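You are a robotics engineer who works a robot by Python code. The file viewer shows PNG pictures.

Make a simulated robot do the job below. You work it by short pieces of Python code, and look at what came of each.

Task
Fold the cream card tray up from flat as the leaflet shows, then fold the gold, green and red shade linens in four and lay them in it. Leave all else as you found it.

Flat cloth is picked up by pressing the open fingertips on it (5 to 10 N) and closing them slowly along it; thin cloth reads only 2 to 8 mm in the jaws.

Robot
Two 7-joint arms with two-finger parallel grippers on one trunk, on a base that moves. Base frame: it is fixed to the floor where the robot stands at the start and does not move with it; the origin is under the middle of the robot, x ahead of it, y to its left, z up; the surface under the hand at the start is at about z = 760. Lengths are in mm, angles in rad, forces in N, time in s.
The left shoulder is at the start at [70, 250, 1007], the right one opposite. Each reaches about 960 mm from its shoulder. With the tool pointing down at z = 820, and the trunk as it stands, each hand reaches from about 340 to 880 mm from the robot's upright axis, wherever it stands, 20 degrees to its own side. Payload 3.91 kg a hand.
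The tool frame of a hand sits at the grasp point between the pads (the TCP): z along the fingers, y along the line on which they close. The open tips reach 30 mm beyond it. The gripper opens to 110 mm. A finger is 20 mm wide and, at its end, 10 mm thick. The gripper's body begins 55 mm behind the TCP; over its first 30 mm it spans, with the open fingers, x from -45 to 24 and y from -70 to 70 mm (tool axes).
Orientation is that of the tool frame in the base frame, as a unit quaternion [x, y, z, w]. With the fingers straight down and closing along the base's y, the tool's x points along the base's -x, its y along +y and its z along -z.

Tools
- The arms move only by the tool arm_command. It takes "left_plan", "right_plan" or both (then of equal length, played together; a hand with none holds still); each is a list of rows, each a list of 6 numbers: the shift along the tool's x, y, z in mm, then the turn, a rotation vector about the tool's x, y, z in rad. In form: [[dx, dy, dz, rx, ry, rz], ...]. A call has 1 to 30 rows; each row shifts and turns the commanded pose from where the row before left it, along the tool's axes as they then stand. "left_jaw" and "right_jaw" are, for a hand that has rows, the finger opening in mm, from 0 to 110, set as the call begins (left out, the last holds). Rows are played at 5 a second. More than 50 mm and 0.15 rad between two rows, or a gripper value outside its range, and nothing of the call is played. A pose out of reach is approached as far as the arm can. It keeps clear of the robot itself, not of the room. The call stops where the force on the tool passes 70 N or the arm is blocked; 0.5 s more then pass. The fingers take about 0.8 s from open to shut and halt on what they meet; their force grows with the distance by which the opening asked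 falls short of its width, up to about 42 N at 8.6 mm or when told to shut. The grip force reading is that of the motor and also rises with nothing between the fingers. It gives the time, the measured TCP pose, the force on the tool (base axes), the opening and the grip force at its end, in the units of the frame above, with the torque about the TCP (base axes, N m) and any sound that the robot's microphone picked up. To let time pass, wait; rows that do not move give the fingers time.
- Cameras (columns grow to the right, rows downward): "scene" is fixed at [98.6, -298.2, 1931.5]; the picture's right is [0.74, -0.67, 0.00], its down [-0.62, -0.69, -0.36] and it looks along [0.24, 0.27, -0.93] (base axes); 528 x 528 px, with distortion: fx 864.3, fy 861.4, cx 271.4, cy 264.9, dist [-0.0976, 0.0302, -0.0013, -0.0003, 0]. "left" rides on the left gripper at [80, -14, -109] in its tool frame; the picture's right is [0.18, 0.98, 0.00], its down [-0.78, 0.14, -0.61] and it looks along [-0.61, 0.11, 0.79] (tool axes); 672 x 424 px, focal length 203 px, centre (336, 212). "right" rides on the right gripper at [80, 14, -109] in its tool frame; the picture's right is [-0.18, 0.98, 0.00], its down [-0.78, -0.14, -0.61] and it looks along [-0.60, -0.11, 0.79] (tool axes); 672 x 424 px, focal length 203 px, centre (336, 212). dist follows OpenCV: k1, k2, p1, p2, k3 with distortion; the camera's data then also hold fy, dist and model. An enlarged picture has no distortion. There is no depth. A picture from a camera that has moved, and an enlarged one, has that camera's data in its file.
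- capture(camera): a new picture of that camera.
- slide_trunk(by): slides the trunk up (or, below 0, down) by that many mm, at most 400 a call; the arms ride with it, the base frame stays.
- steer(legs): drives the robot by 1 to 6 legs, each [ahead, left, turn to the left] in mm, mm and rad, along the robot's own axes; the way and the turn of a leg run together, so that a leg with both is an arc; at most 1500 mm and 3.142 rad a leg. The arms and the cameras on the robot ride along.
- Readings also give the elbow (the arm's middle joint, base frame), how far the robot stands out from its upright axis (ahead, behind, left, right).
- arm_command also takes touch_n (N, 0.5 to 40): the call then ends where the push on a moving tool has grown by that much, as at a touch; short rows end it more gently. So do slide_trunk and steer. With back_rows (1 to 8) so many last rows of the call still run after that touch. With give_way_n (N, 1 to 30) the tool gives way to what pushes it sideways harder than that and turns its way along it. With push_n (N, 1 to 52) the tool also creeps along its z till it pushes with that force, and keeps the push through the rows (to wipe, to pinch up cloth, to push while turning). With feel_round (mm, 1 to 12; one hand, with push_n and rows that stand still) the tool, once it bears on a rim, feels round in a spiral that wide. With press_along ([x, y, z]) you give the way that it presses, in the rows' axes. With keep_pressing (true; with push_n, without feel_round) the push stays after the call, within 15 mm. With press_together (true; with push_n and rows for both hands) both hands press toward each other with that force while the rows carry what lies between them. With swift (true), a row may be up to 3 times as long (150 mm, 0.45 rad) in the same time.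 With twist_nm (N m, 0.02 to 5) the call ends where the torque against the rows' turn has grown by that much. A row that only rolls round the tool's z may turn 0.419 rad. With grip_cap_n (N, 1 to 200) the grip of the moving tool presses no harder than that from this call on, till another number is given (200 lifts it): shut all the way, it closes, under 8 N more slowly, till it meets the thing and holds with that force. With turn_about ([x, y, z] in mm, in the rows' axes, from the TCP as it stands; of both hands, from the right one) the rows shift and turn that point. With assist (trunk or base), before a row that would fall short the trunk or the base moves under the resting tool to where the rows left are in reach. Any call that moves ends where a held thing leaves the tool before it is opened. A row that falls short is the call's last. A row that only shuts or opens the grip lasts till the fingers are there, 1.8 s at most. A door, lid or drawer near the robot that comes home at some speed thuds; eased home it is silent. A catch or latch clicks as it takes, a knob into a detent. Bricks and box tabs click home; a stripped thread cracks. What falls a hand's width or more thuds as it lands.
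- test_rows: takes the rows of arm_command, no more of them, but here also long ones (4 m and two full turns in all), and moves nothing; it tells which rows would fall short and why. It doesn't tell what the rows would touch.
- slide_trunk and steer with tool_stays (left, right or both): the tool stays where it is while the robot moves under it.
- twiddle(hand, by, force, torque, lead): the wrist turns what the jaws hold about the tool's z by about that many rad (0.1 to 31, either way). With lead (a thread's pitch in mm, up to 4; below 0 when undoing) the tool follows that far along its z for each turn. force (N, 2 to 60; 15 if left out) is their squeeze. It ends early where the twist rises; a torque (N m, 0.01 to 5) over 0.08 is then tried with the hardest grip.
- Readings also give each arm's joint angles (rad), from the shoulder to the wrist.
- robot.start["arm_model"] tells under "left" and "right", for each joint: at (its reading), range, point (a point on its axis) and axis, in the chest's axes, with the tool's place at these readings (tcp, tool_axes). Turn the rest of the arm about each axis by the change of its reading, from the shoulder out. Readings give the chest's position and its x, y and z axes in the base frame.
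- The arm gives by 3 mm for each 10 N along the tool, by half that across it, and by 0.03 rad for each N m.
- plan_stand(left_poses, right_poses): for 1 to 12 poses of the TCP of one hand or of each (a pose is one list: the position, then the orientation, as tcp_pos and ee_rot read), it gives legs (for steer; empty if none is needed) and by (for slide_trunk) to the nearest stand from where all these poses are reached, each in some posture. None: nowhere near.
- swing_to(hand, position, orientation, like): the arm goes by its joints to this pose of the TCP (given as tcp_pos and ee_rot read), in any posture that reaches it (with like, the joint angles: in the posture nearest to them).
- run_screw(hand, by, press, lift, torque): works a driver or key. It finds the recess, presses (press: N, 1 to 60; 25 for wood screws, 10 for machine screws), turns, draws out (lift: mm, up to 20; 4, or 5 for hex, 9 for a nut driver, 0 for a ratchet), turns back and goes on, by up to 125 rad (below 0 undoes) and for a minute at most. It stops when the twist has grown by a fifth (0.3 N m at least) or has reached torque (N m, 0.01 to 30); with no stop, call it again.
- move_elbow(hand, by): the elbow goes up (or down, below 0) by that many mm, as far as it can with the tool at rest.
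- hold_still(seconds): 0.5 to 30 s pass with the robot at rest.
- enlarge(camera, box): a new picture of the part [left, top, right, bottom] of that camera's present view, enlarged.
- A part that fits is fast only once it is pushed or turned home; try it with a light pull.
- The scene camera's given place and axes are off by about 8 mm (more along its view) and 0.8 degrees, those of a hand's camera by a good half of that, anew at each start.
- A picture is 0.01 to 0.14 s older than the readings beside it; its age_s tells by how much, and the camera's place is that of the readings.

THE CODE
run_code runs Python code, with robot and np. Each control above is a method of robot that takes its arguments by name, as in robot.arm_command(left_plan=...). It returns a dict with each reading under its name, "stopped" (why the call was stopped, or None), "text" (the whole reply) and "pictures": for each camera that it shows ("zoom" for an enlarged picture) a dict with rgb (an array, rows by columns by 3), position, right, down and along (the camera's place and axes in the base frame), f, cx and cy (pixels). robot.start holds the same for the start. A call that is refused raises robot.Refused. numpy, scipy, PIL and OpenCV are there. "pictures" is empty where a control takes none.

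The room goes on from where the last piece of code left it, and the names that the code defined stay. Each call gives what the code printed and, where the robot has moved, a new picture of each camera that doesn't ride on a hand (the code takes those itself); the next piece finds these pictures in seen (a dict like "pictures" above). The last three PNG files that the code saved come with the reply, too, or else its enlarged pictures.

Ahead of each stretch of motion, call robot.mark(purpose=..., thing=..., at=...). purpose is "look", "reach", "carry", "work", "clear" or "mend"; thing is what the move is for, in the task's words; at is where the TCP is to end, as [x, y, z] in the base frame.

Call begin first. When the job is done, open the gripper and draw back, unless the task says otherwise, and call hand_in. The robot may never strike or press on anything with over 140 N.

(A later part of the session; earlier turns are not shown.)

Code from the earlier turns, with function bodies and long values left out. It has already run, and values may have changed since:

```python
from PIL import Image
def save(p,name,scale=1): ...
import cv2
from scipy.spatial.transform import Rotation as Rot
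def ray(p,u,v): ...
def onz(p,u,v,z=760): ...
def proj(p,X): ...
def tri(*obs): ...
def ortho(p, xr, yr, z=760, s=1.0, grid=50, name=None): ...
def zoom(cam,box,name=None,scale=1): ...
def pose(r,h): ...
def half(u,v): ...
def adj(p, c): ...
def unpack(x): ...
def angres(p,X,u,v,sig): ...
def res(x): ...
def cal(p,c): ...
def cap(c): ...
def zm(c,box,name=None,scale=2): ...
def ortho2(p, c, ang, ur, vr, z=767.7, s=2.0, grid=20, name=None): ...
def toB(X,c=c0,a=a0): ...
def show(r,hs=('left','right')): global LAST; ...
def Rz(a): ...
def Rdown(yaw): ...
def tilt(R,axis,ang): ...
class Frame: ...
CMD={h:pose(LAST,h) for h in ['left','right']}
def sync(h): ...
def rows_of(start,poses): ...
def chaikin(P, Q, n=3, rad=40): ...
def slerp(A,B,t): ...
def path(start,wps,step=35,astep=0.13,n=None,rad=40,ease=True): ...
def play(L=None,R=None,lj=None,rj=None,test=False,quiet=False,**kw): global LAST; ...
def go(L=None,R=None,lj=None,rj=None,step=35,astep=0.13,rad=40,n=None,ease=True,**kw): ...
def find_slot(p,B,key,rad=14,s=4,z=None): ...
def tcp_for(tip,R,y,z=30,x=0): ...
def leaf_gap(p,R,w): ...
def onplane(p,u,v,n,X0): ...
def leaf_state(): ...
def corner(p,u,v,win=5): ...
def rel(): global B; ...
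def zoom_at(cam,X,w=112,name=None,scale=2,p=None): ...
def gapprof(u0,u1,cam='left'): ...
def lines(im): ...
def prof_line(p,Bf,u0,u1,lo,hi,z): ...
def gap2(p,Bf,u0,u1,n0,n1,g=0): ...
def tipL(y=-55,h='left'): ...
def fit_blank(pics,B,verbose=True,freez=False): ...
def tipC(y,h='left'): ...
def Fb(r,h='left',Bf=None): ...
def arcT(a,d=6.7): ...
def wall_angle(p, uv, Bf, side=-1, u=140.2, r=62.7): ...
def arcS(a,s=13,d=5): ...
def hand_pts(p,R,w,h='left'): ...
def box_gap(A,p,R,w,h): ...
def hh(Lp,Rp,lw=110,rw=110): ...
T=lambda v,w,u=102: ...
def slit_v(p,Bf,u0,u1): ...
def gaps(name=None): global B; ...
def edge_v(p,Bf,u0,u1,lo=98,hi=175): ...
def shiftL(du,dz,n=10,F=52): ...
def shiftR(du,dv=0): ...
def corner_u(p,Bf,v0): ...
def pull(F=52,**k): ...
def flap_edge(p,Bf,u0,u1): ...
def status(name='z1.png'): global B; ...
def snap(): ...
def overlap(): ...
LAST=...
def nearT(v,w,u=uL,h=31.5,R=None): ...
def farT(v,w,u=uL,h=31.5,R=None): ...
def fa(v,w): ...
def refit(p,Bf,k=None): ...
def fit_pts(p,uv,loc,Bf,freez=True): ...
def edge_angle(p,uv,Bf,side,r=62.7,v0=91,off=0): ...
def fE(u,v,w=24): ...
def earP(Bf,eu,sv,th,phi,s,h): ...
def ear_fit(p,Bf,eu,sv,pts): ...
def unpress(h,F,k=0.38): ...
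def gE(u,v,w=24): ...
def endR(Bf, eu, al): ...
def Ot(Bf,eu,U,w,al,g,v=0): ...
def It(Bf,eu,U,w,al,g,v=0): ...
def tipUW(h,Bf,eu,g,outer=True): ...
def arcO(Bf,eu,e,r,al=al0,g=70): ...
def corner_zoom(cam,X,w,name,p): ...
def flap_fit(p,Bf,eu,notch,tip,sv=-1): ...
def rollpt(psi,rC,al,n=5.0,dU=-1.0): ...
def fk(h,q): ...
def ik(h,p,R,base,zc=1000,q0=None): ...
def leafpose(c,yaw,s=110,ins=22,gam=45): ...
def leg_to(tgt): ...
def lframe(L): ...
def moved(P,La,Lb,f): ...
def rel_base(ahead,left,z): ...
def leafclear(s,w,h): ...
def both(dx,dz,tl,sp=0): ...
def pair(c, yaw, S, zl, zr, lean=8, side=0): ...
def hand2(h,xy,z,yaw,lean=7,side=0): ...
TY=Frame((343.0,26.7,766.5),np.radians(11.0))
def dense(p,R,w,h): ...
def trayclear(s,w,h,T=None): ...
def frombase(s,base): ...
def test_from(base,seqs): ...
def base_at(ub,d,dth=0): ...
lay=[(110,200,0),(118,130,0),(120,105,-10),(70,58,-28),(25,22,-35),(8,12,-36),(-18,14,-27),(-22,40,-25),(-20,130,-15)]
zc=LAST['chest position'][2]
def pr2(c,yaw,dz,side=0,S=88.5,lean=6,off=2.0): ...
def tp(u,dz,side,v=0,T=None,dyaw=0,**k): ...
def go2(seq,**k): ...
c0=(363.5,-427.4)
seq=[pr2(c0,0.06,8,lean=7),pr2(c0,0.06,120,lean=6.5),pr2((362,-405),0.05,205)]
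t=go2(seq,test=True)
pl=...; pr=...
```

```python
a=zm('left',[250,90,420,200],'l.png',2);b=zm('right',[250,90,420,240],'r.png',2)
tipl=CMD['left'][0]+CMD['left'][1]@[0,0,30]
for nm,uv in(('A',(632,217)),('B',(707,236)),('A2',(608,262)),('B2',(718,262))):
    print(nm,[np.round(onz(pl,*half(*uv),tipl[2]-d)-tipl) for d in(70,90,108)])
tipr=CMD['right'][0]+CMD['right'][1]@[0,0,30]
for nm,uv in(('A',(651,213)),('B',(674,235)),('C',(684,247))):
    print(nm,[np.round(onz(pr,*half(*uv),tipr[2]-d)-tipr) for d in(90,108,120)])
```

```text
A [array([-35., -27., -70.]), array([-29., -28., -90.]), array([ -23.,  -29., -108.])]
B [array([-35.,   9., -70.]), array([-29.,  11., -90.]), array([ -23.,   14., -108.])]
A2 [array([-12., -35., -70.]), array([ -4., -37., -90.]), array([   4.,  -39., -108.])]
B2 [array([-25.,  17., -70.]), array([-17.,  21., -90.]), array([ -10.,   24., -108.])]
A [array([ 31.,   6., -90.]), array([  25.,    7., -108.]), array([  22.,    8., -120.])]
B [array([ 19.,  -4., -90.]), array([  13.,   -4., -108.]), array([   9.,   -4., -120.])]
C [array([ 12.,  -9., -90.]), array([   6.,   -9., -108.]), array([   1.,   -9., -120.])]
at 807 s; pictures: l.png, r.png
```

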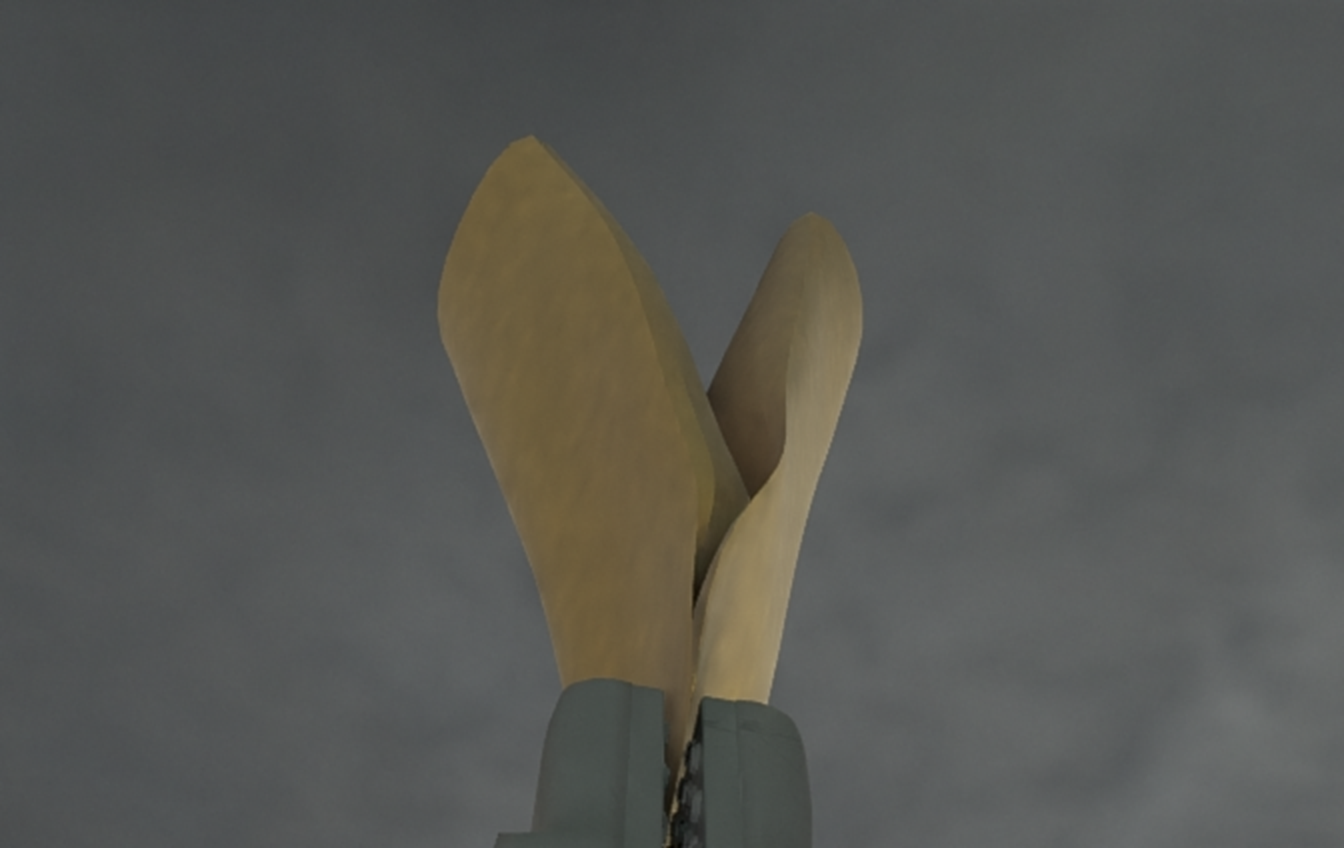

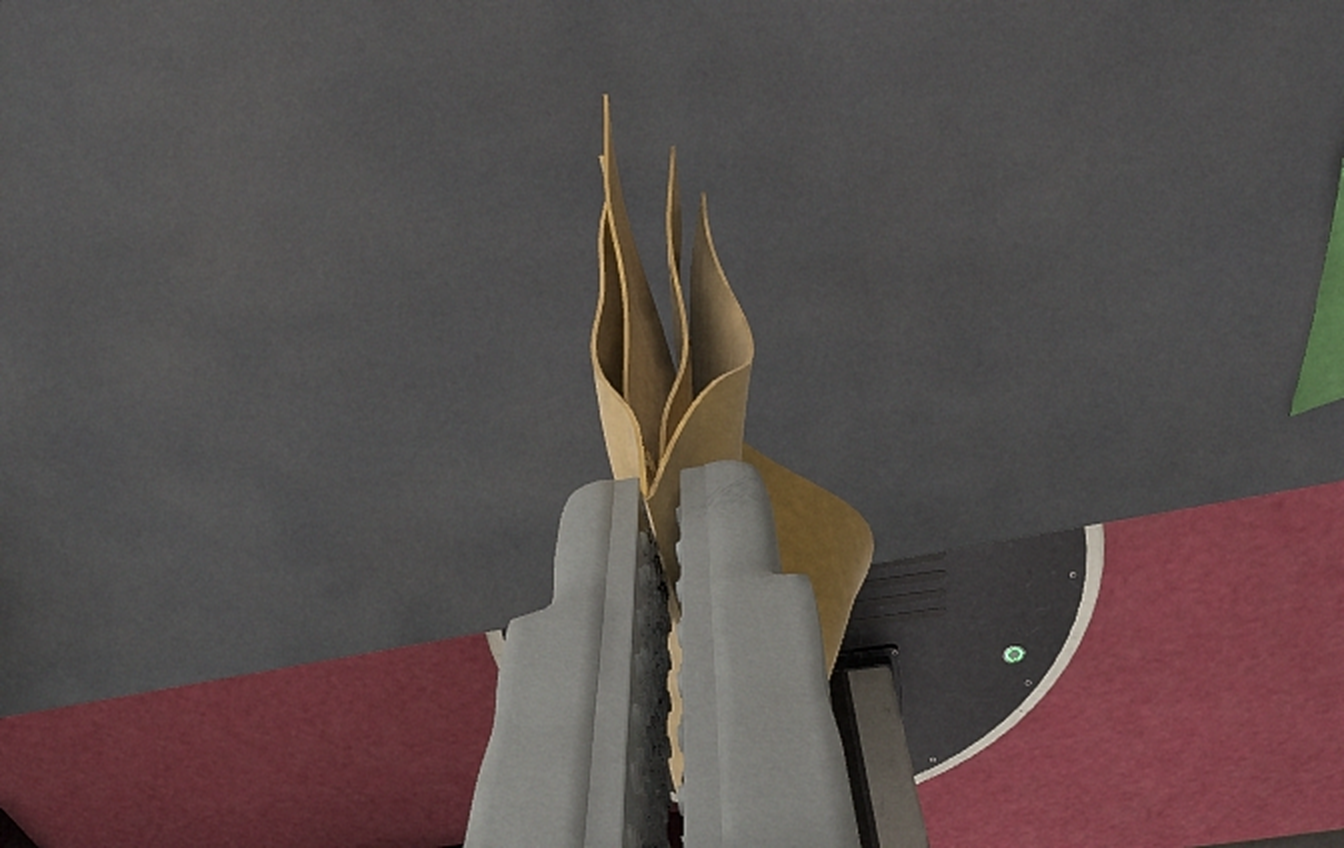

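```python
def carry_cmd(b0,b1):
    M=Rz(b1[2]-b0[2])
    for h in CMD: CMD[h]=(M@(CMD[h][0]-[b0[0],b0[1],0])+[b1[0],b1[1],0],M@CMD[h][1])
b=base_at(20,560,-0.01); leg=leg_to(b); print(b,leg)
b0=LAST['robot x, y, heading']
robot.mark(purpose='carry',thing='gold linen, folded in four, to the tray',at=tp(42,205,0)[0][0].tolist())
r=robot.steer(legs=[leg]); show(r); print(r['robot x, y, heading'])
carry_cmd(b0,r['robot x, y, heading'])
for h in CMD: print(h,CMD[h][0]-pose(r,h)[0],np.linalg.norm(Rot.from_matrix(CMD[h][1].T@pose(r,h)[1]).as_rotvec()),TY.inv(pose(r,h)[0]+pose(r,h)[1]@[0,0,30]))
pl=cap('left');pr=cap('right')
def draw_tray(p,dzf,name,T=None):
    T=T or TY
    im=cv2.resize(np.ascontiguousarray(p['rgb']),None,fx=2,fy=2,interpolation=cv2.INTER_CUBIC)
    for z in(0,65):
        C=[T.c+u*T.u+v*T.v+[0,0,z+dzf] for u,v in((135,89),(135,-89),(-135,-89),(-135,89),(135,89))]
        for i in range(4):
            for f in np.linspace(0,1,25):
                X=C[i]*(1-f)+C[i+1]*f
                if (X-p['position'])@np.array(p['along'])>5:
                    q=proj(p,X)*2+0.5; cv2.circle(im,(int(q[0]),int(q[1])),2,(255,0,0) if z else (0,0,255),-1)
    Image.fromarray(im).save(name)
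draw_tray(pl,-4.3,'l.png');draw_tray(pr,0,'r.png')
```

```text
(np.float64(-210.52740263822272), np.float64(-60.52049374191181), np.float64(0.18198621771937623)) [26.595963848068, 385.9196028811722, 0.14598621771937623]
t 810.0 stopped None
  left pos [287.0, 51.7, 996.7] F [1.9, 0.0, -0.1] T [0.05, -0.05, 0.01] w 2.2 gf 19.0 q [1.812, 0.363, -1.382, 1.803, 1.745, -1.77, 1.478]
  right pos [379.4, 74.2, 1001.0] F [-1.7, -0.7, -1.1] T [0.03, 0.08, -0.03] w 3.6 gf 23.3 q [1.873, 0.178, -1.546, 1.286, -1.215, 1.768, 1.138]
[-213.2, -61.6, 0.185]
left [-1.62 -0.7   0.44] 0.006334746151121512 [ 35.16 -46.96 200.38]
right [-1.91 -0.55  0.54] 0.0032966679809717523 [ 39.67  41.72 204.66]
at 810 s; pictures: scene, l.png, r.png
```

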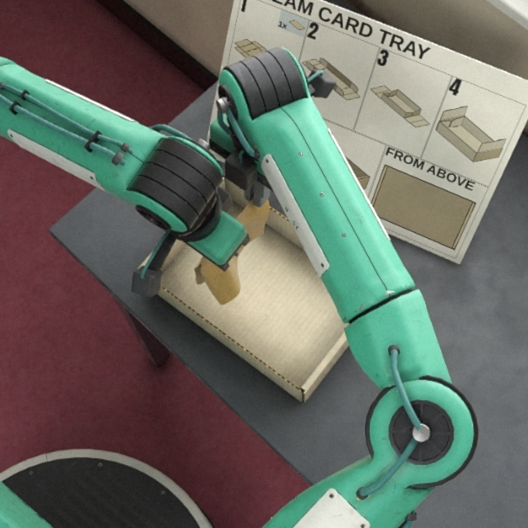

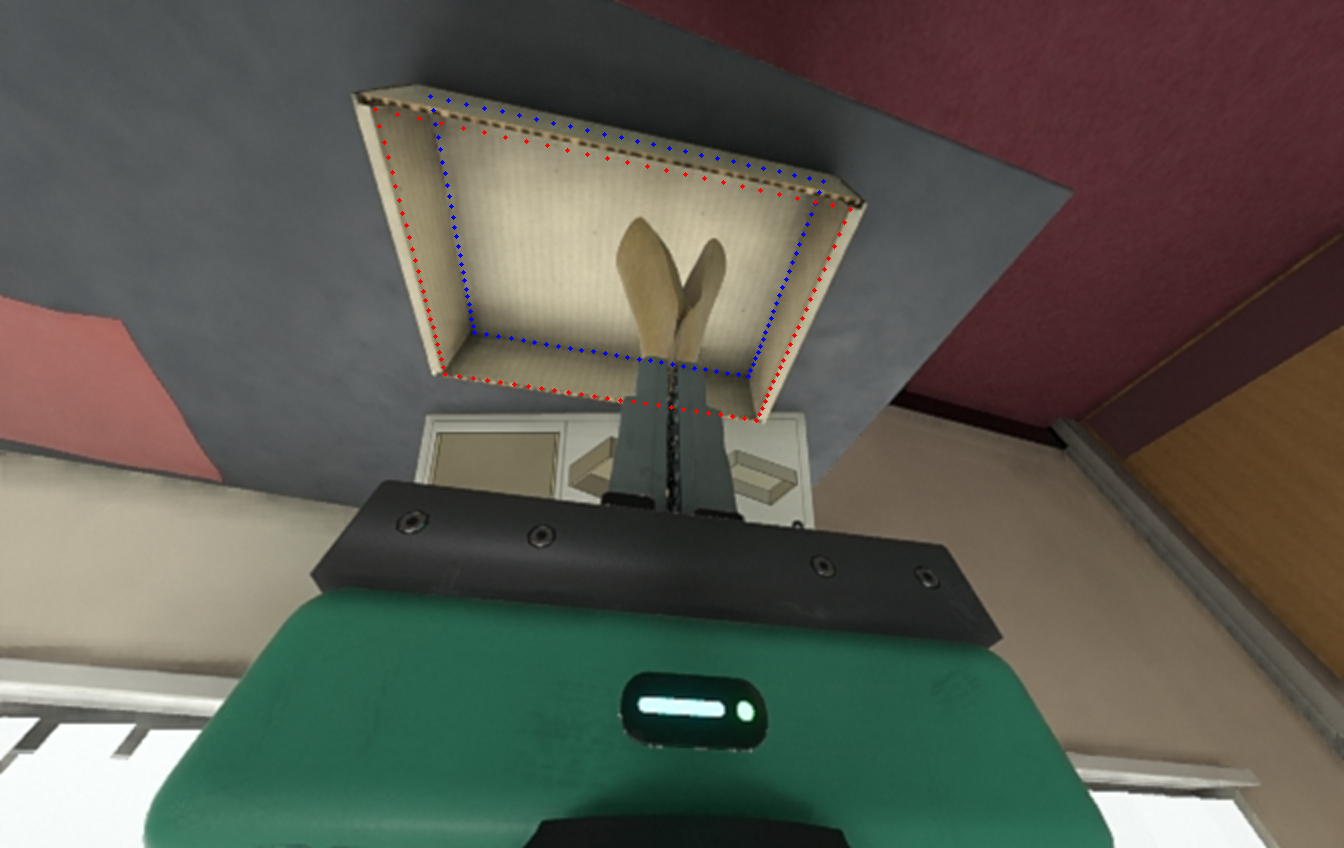

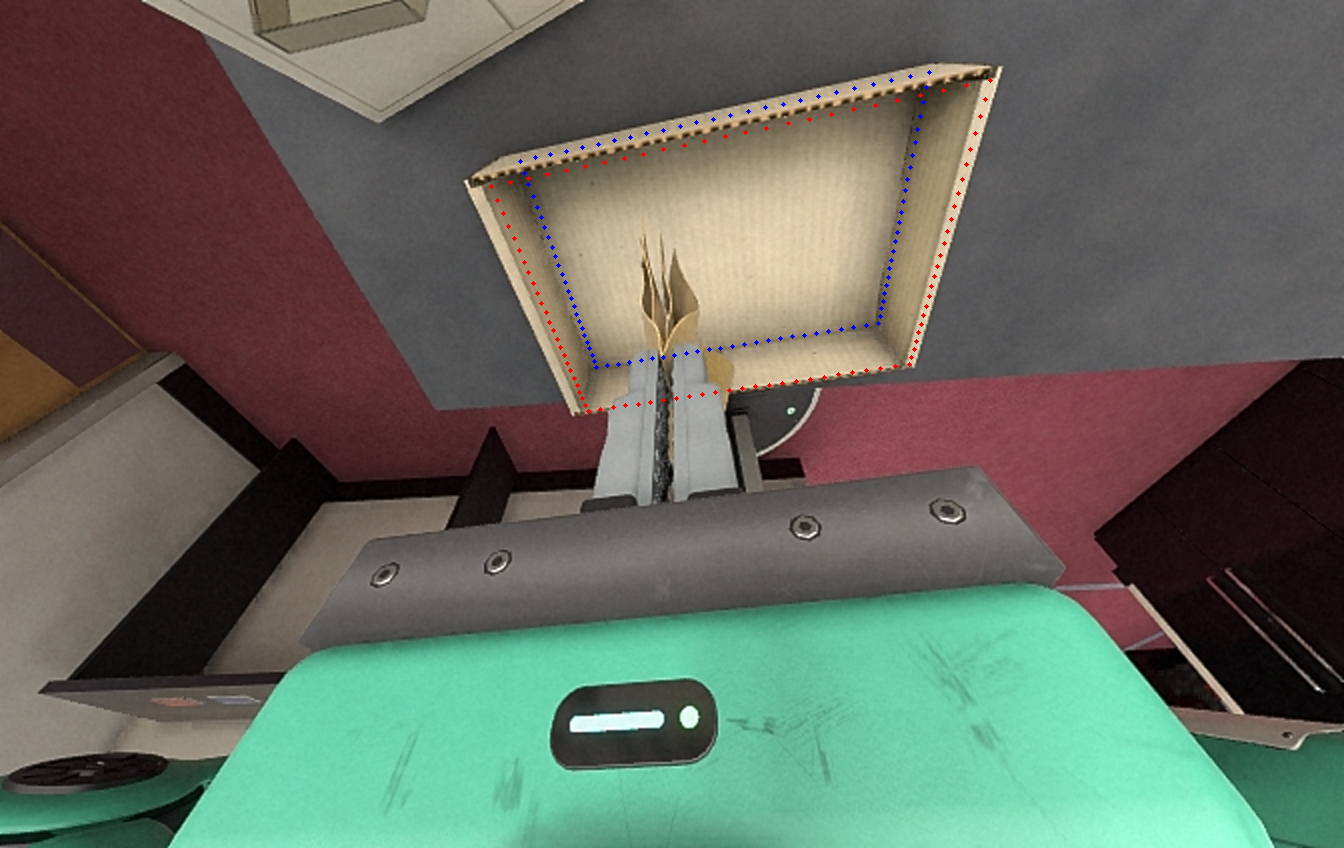

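```python
sync('left');sync('right')
seq=[tp(92,185,0),tp(104,150,-3),tp(122,120,-12),tp(84,100,-22),tp(62,72,-28)]
t=go2(seq,test=True)
if 'every row' in t['text']:
    robot.mark(purpose='carry',thing='gold linen: lay it in the left half of the tray',at=tp(6,12,-35)[0][0].tolist())
    r=go2(seq,step=18,astep=0.08,rad=14)
    pl=cap('left');pr=cap('right');save(pl,'l.png',2);save(pr,'r.png',2)
    zm('scene',[120,160,400,440],'s.png',2)
```

```text
every row is in reach
t 815.4 stopped None
  left pos [287.8, 63.4, 860.9] F [0.0, -0.2, 0.1] T [0.01, 0.01, -0.01] w 2.2 gf 18.9 q [1.906, 0.152, -1.887, 1.754, 1.724, -1.745, 1.494]
  right pos [379.5, 84.7, 865.3] F [0.1, -0.1, -1.2] T [0.08, 0.04, 0.0] w 3.6 gf 22.7 q [1.541, 0.384, -1.468, 1.513, -1.292, 1.269, 1.063]
  {"left joints allow a turn about the tool's z of": [2.793, -1.571], "right joints allow a turn about the tool's z of": [2.443, -2.793]}
  err left [0.09 0.59 0.26] 0.0013
  err right [-0.48 -0.12  0.26] 0.0043
at 815 s; pictures: scene, l.png, r.png, s.png
```

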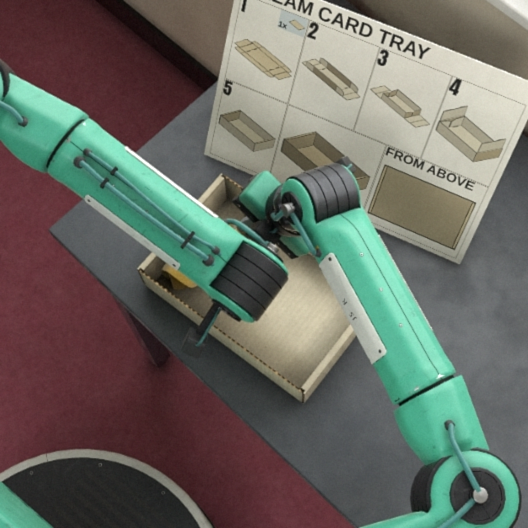

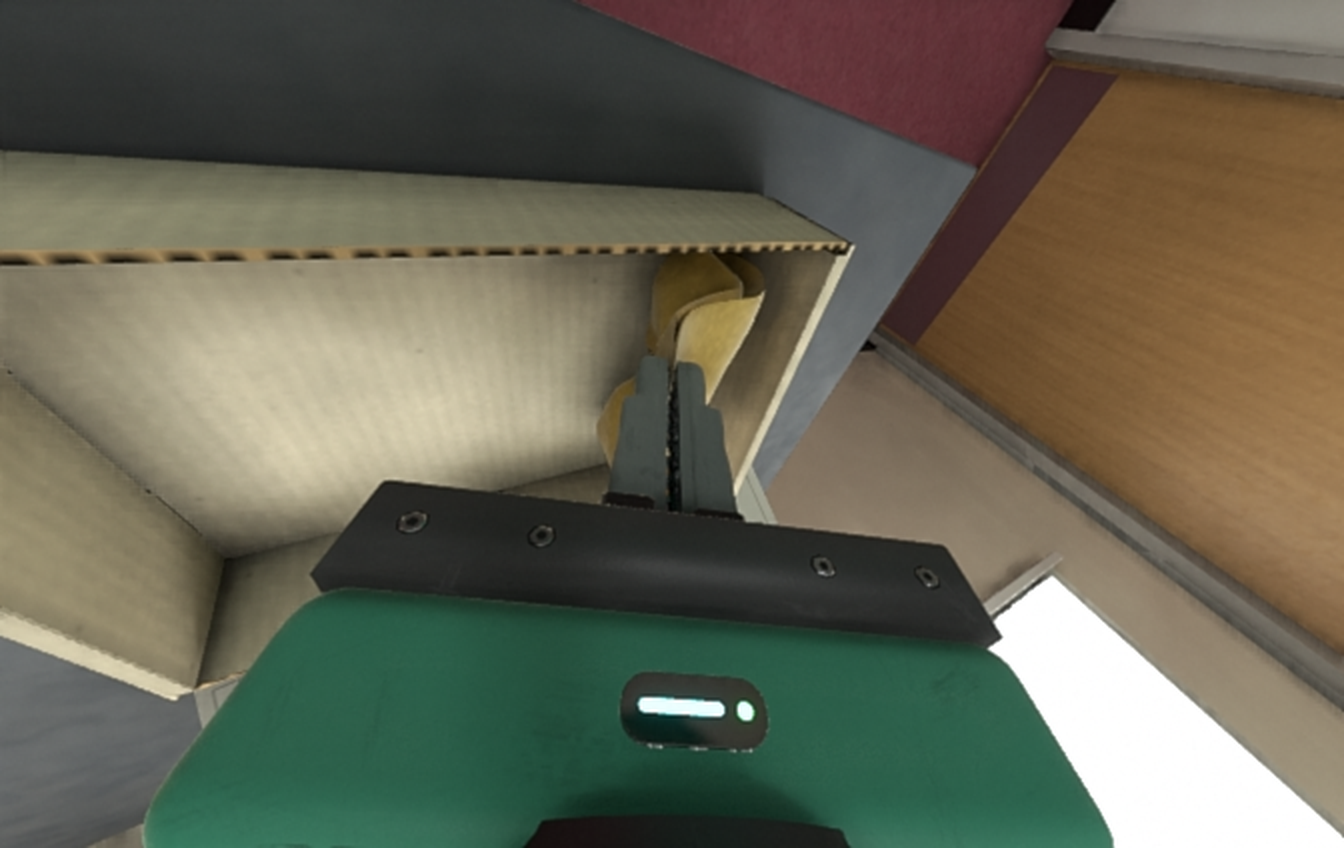

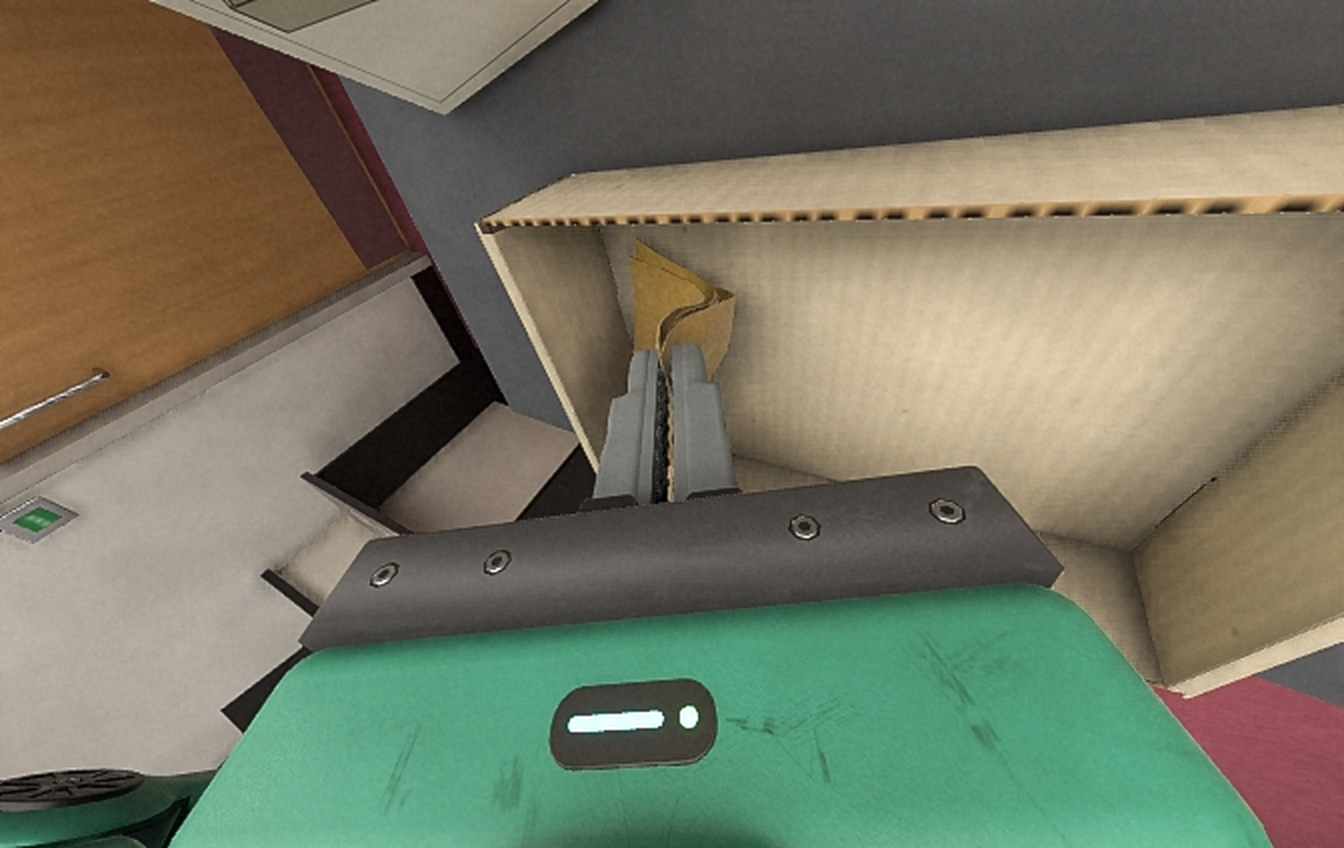

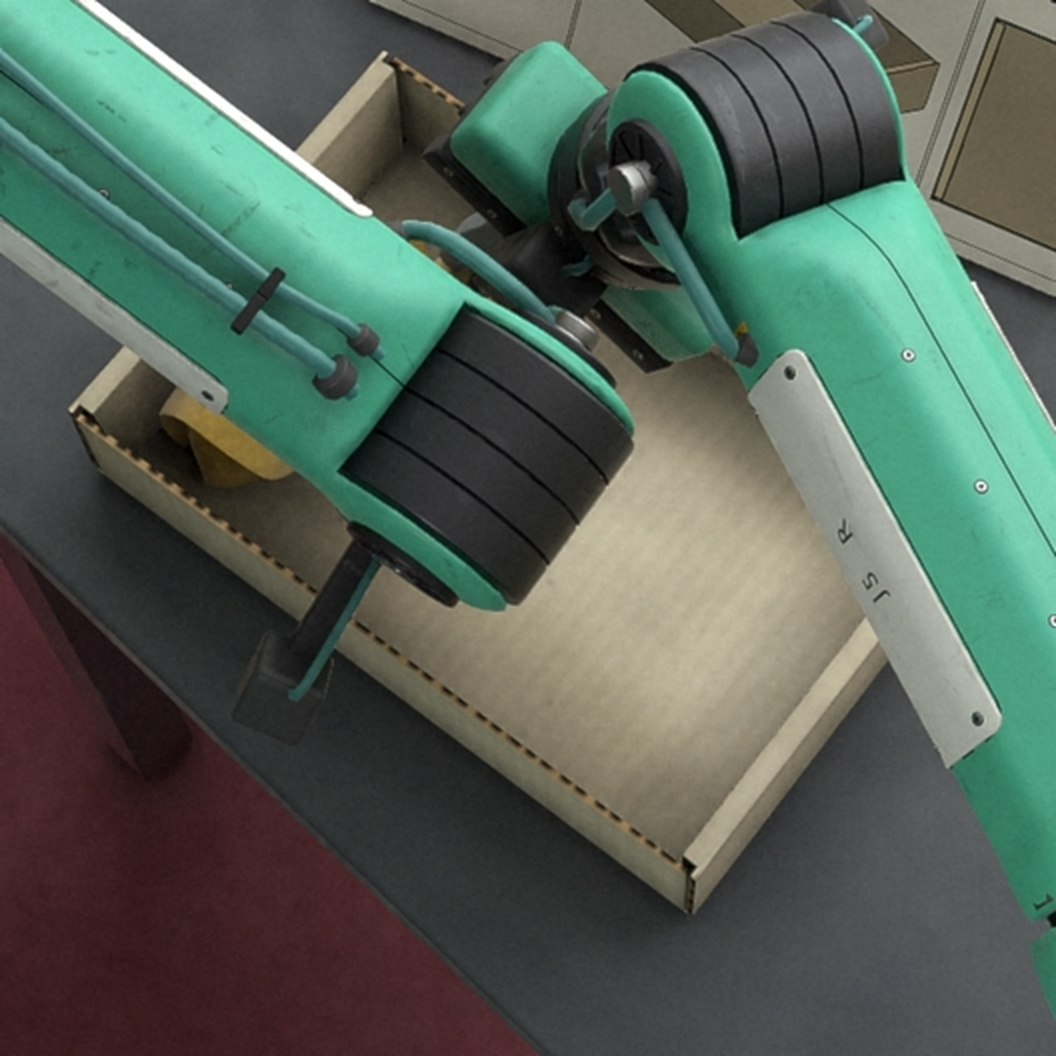

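```python
print(TY.inv(onz(pr,*half(638,240),770)))
seq=[tp(24,26,-34),tp(4,13,-35)]
for a,b in seq: print(trayclear(a,18,'left'),trayclear(b,18,'right'))
r=go2(seq,step=16,astep=0.08,rad=12)
pl=cap('left');pr=cap('right');save(pl,'l.png',2);save(pr,'r.png',2)
zm('scene',[120,160,400,440],'s.png',2)
```

```text
[114.61  65.59   3.5 ]
[97, 37, 9, 97] [93, 40, 97, 9]
[118, 11, 8, 97] [114, 14, 97, 8]
t 817.3 stopped None
  left pos [299.8, 2.5, 799.9] F [0.0, 0.3, 0.9] T [0.02, 0.04, 0.0] w 2.2 gf 19.4 q [1.792, -0.077, -1.957, 1.545, 1.693, -1.794, 1.518]
  right pos [391.2, 23.9, 804.6] F [-0.2, 0.1, -1.1] T [0.11, 0.03, -0.01] w 3.6 gf 22.3 q [1.393, 0.552, -1.442, 1.585, -1.286, 1.159, 0.895]
  {"left joints allow a turn about the tool's z of": [2.793, -1.571], "right joints allow a turn about the tool's z of": [2.443, -2.793]}
  err left [ 0.43 -0.32  0.16] 0.0066
  err right [-0.44 -0.93  0.46] 0.0028
at 817 s; pictures: scene, l.png, r.png, s.png
```

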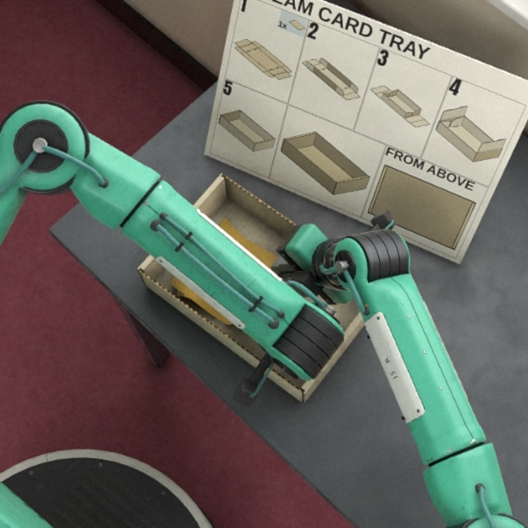

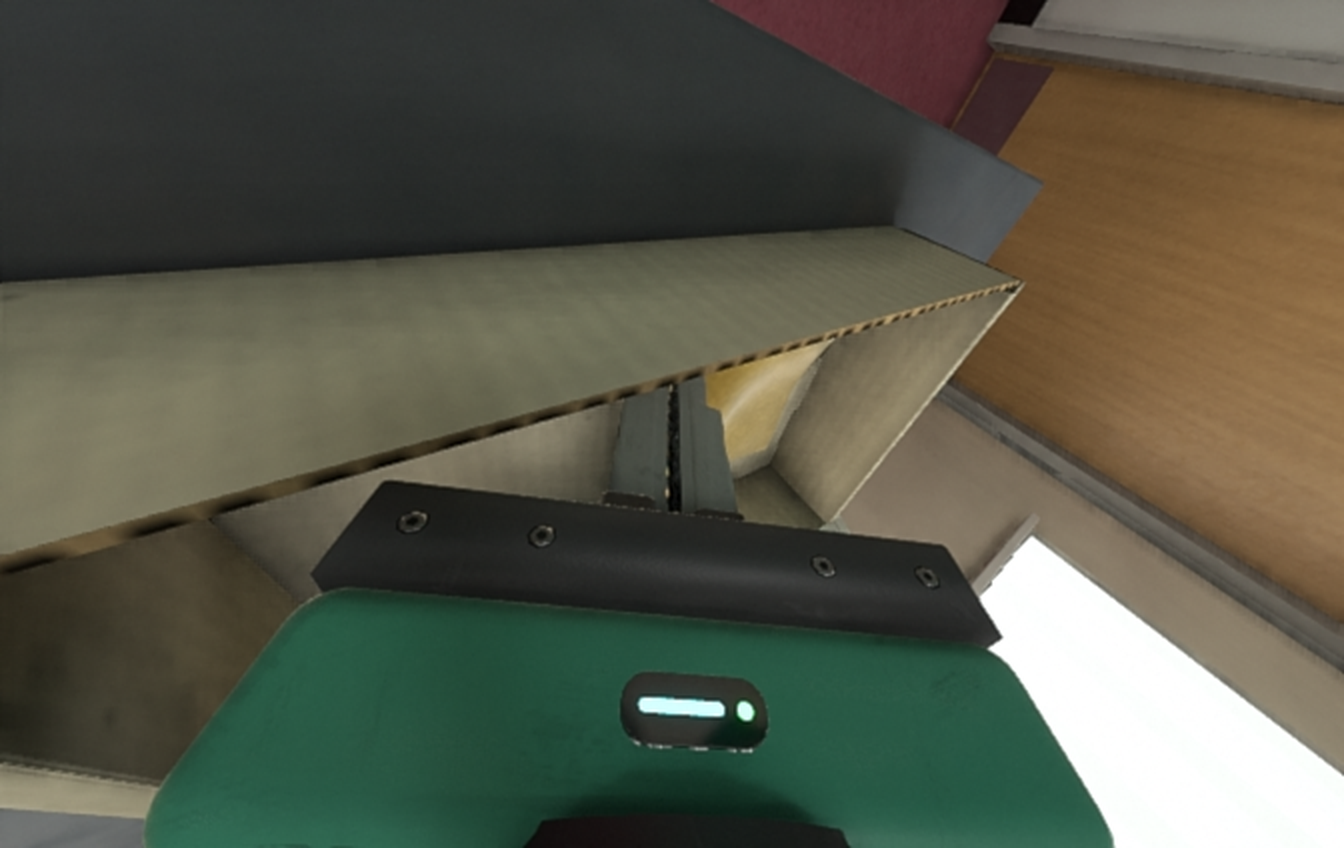

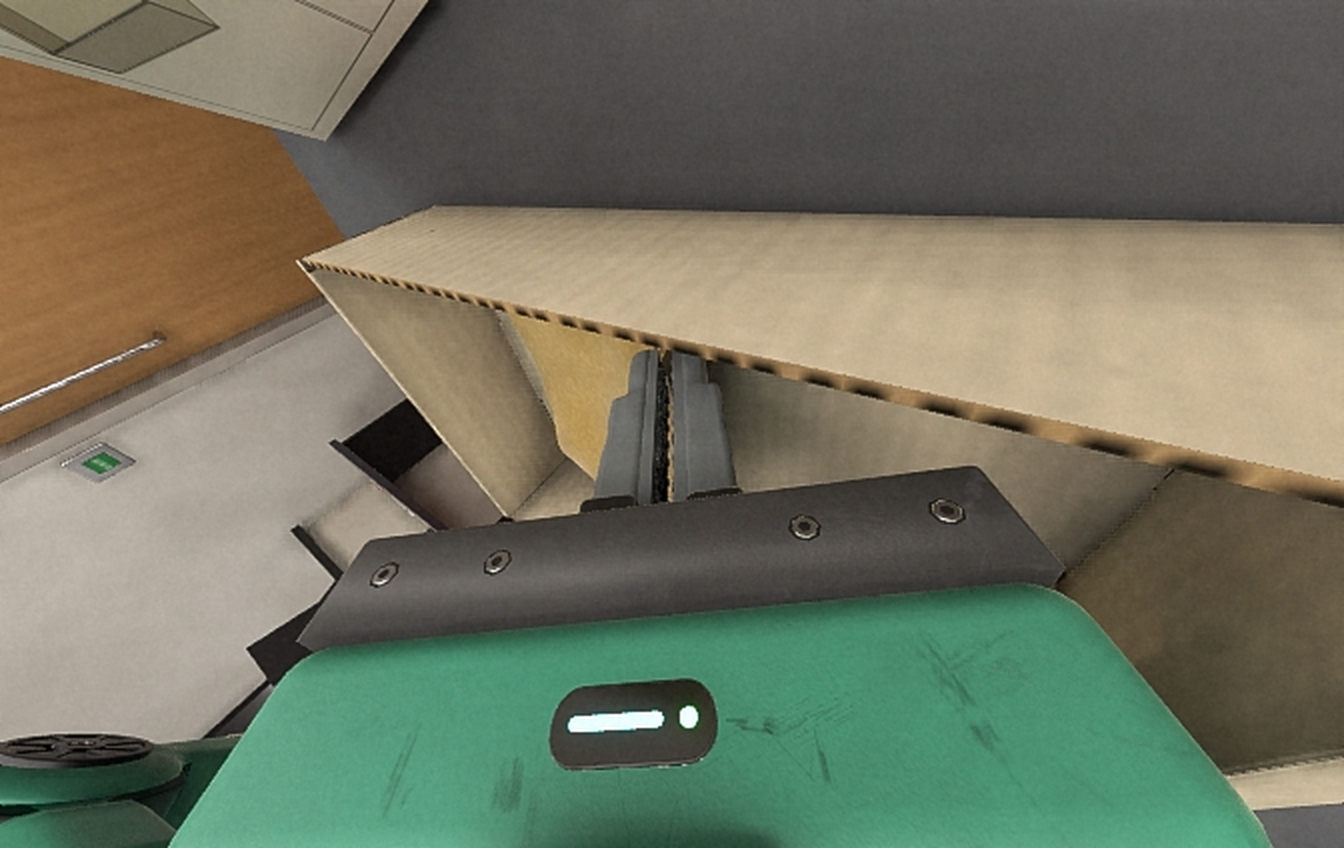

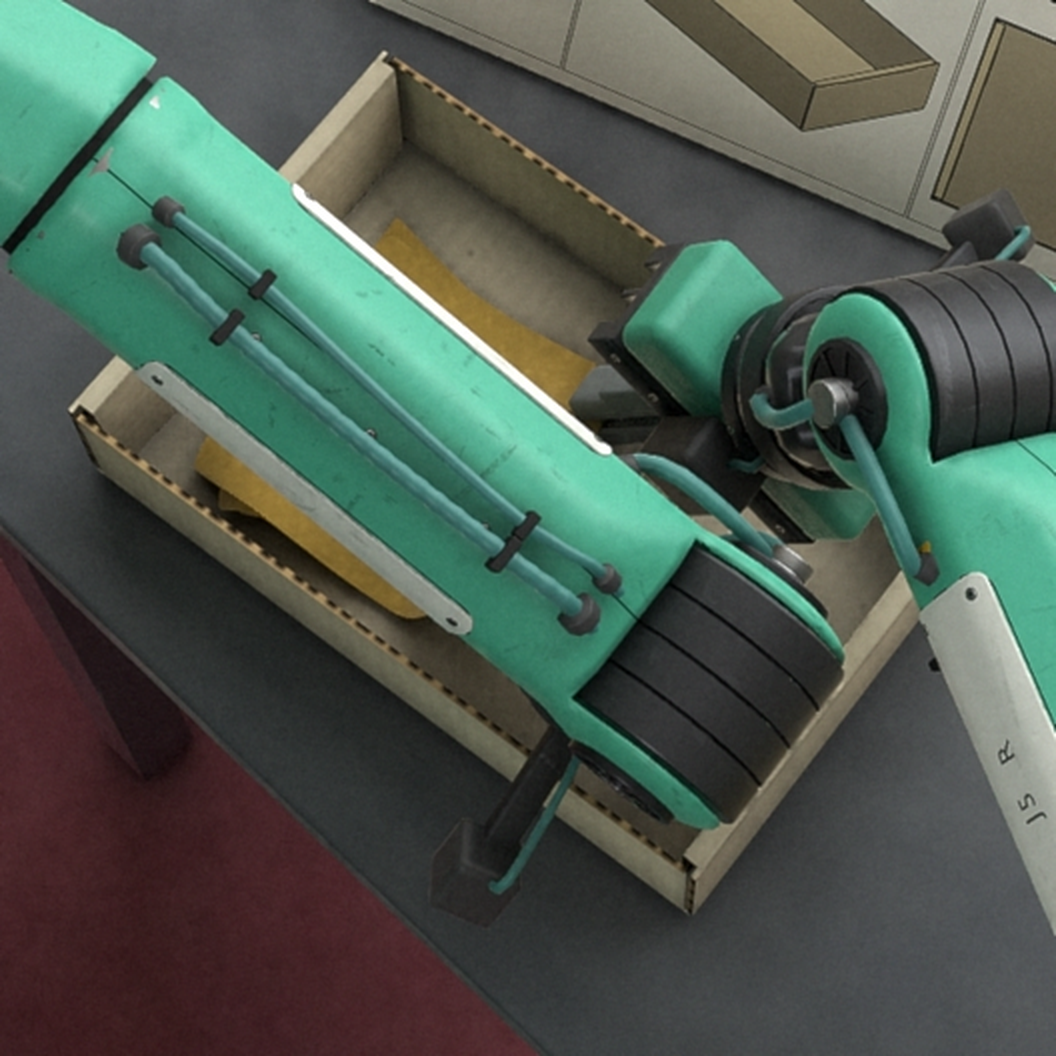

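```python
seq=[tp(2,14,-35),tp(-17,15.5,-28),tp(-24,42,-25),tp(-26,110,-14)]
L=path(CMD['left'],[a for a,b in seq],11,0.06,None,8);R=path(CMD['right'],[b for a,b in seq],11,0.06,len(L),8)
print(len(L),len(R),np.min([trayclear(a,20,'left') for a in L],0),np.min([trayclear(a,20,'right') for a in R],0))
def rel_rows(seq,seq2,n1=7):
    L=path(CMD['left'],[a for a,b in seq],12,0.08,n1,6,False);R=path(CMD['right'],[b for a,b in seq],12,0.08,len(L),6,False)
    L2=path(L[-1],[a for a,b in seq2],25,0.1,None,15);R2=path(R[-1],[b for a,b in seq2],25,0.1,len(L2),15)
    return L,R,L2,R2
L,R,L2,R2=rel_rows(seq[1:2],seq[2:],5)
L=[seq[0][0]]*2+L+L2; R=[seq[0][1]]*2+R+R2
robot.mark(purpose='clear',thing='gold linen: let go in the tray',at=L[-1][0].tolist())
r=play(L,R,lj=20,rj=20)
pl=cap('left');pr=cap('right');save(pl,'l.png',2);save(pr,'r.png',2)
zm('scene',[120,160,400,440],'s.png',2)
```

```text
12 12 [122   9   8  97] [118  13  97   8]
t 820.2 stopped None
  left pos [304.0, -17.4, 901.3] F [0.1, -0.4, 0.2] T [0.04, 0.02, 0.0] w 20.2 gf 0.1 q [1.892, 0.086, -1.731, 1.644, 1.763, -1.665, 1.51]
  right pos [395.2, 4.5, 905.4] F [-0.2, -0.4, -1.2] T [0.09, 0.01, -0.02] w 19.6 gf 0.1 q [1.662, 0.464, -1.496, 1.541, -1.29, 1.513, 1.073]
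  {"left joints allow a turn about the tool's z of": [2.793, -1.571], "right joints allow a turn about the tool's z of": [2.443, -2.793]}
  err left [ 0.8  -0.49  0.05] 0.0067
  err right [-0.27 -0.6  -0.25] 0.0069
at 820 s; pictures: scene, l.png, r.png, s.png
```

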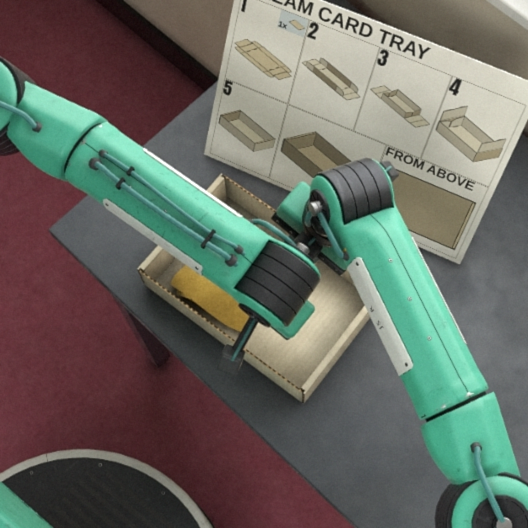

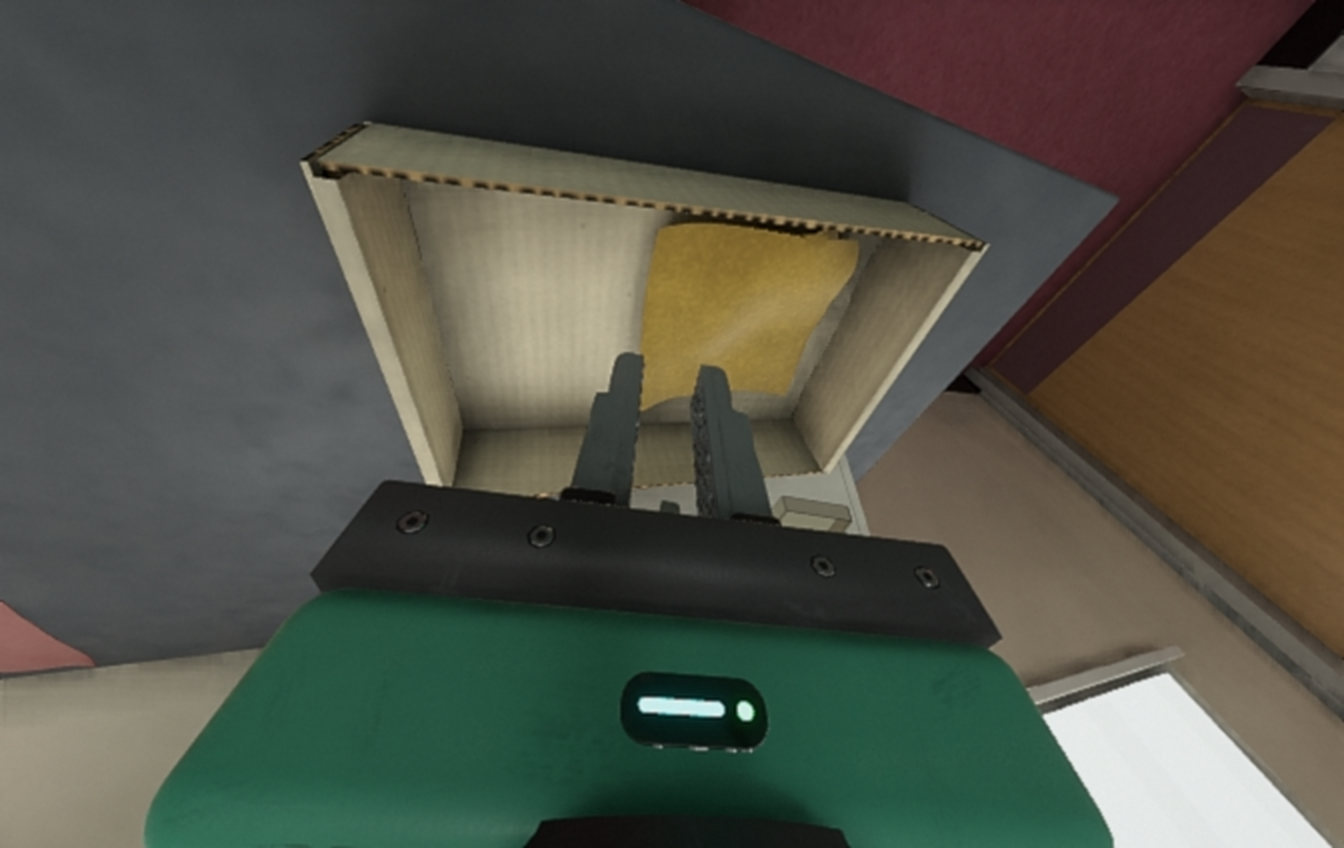

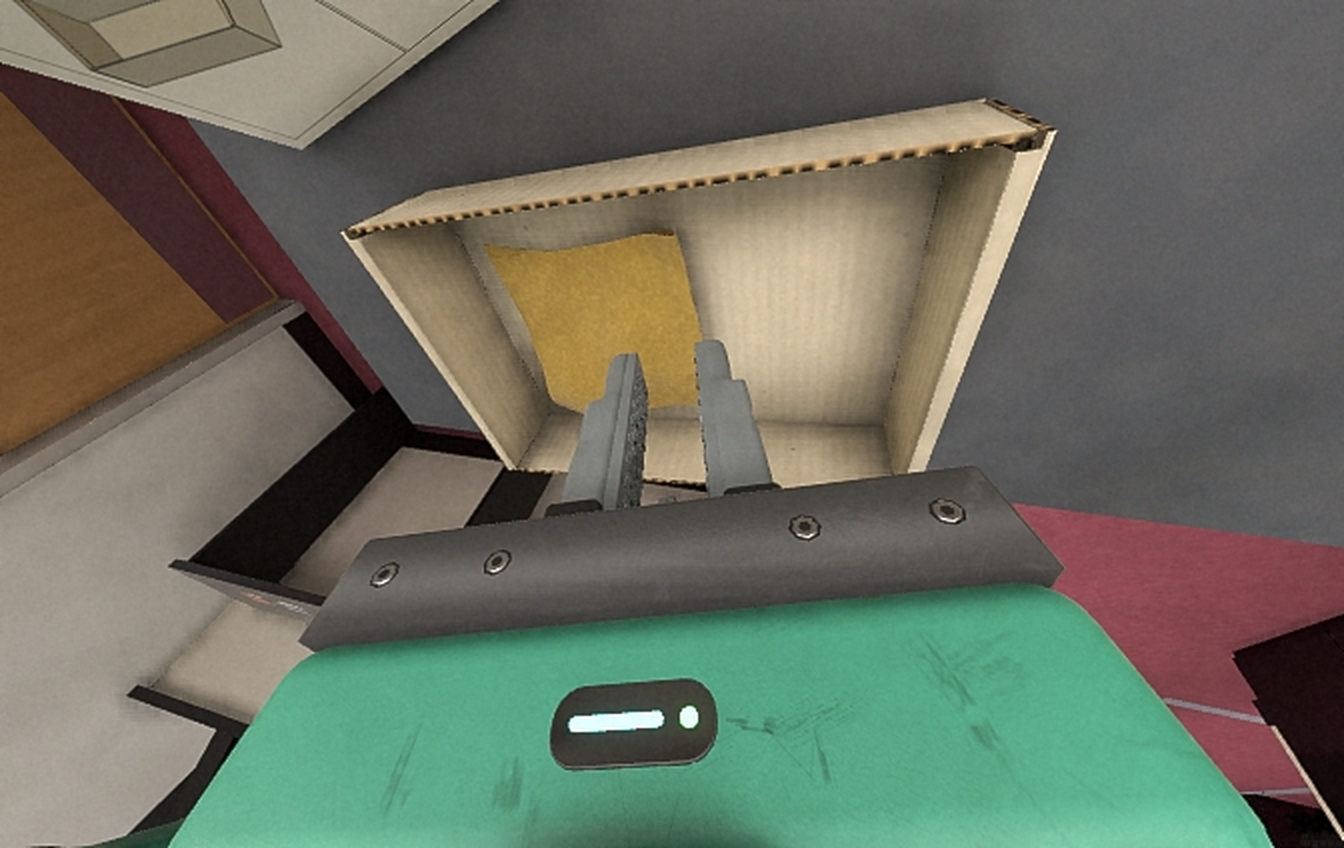

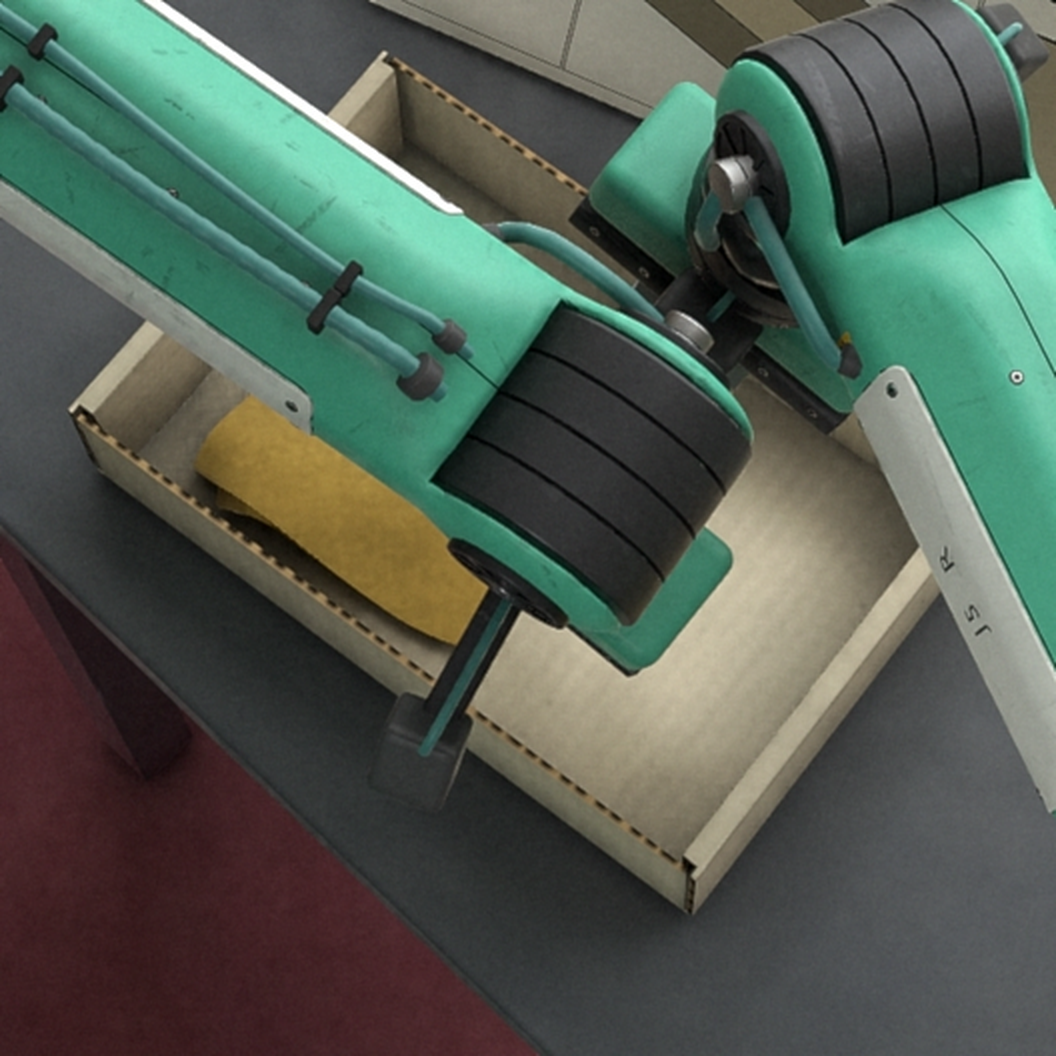

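```python
for nm,p,z,pts in(('R',pr,771,[(485,244),(675,232)]),('L',pl,775,[(657,229),(857,241),(640,412),(790,395)])):
    print(nm,[np.round(TY.inv(onz(p,*half(*uv),z))[:2]) for uv in pts])
print('cabinet',onz(pr,*half(1233,656),0),onz(pr,*half(1344,620),0))
a=zm('left',[300,90,460,220],'l.png',2);b=zm('right',[220,95,380,225],'r.png',2)
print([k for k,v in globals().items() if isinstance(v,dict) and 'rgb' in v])
```

```text
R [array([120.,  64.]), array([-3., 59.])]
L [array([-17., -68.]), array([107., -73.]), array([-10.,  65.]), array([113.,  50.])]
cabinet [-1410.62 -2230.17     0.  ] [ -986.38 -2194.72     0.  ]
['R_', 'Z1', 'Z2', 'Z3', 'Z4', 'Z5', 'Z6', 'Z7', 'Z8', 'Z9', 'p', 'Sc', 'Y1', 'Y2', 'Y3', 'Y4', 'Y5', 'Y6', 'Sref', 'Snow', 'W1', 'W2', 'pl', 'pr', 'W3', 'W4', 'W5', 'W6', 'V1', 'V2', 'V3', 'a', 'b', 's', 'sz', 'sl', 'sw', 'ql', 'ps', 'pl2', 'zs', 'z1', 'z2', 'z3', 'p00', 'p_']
at 820 s; pictures: l.png, r.png
```

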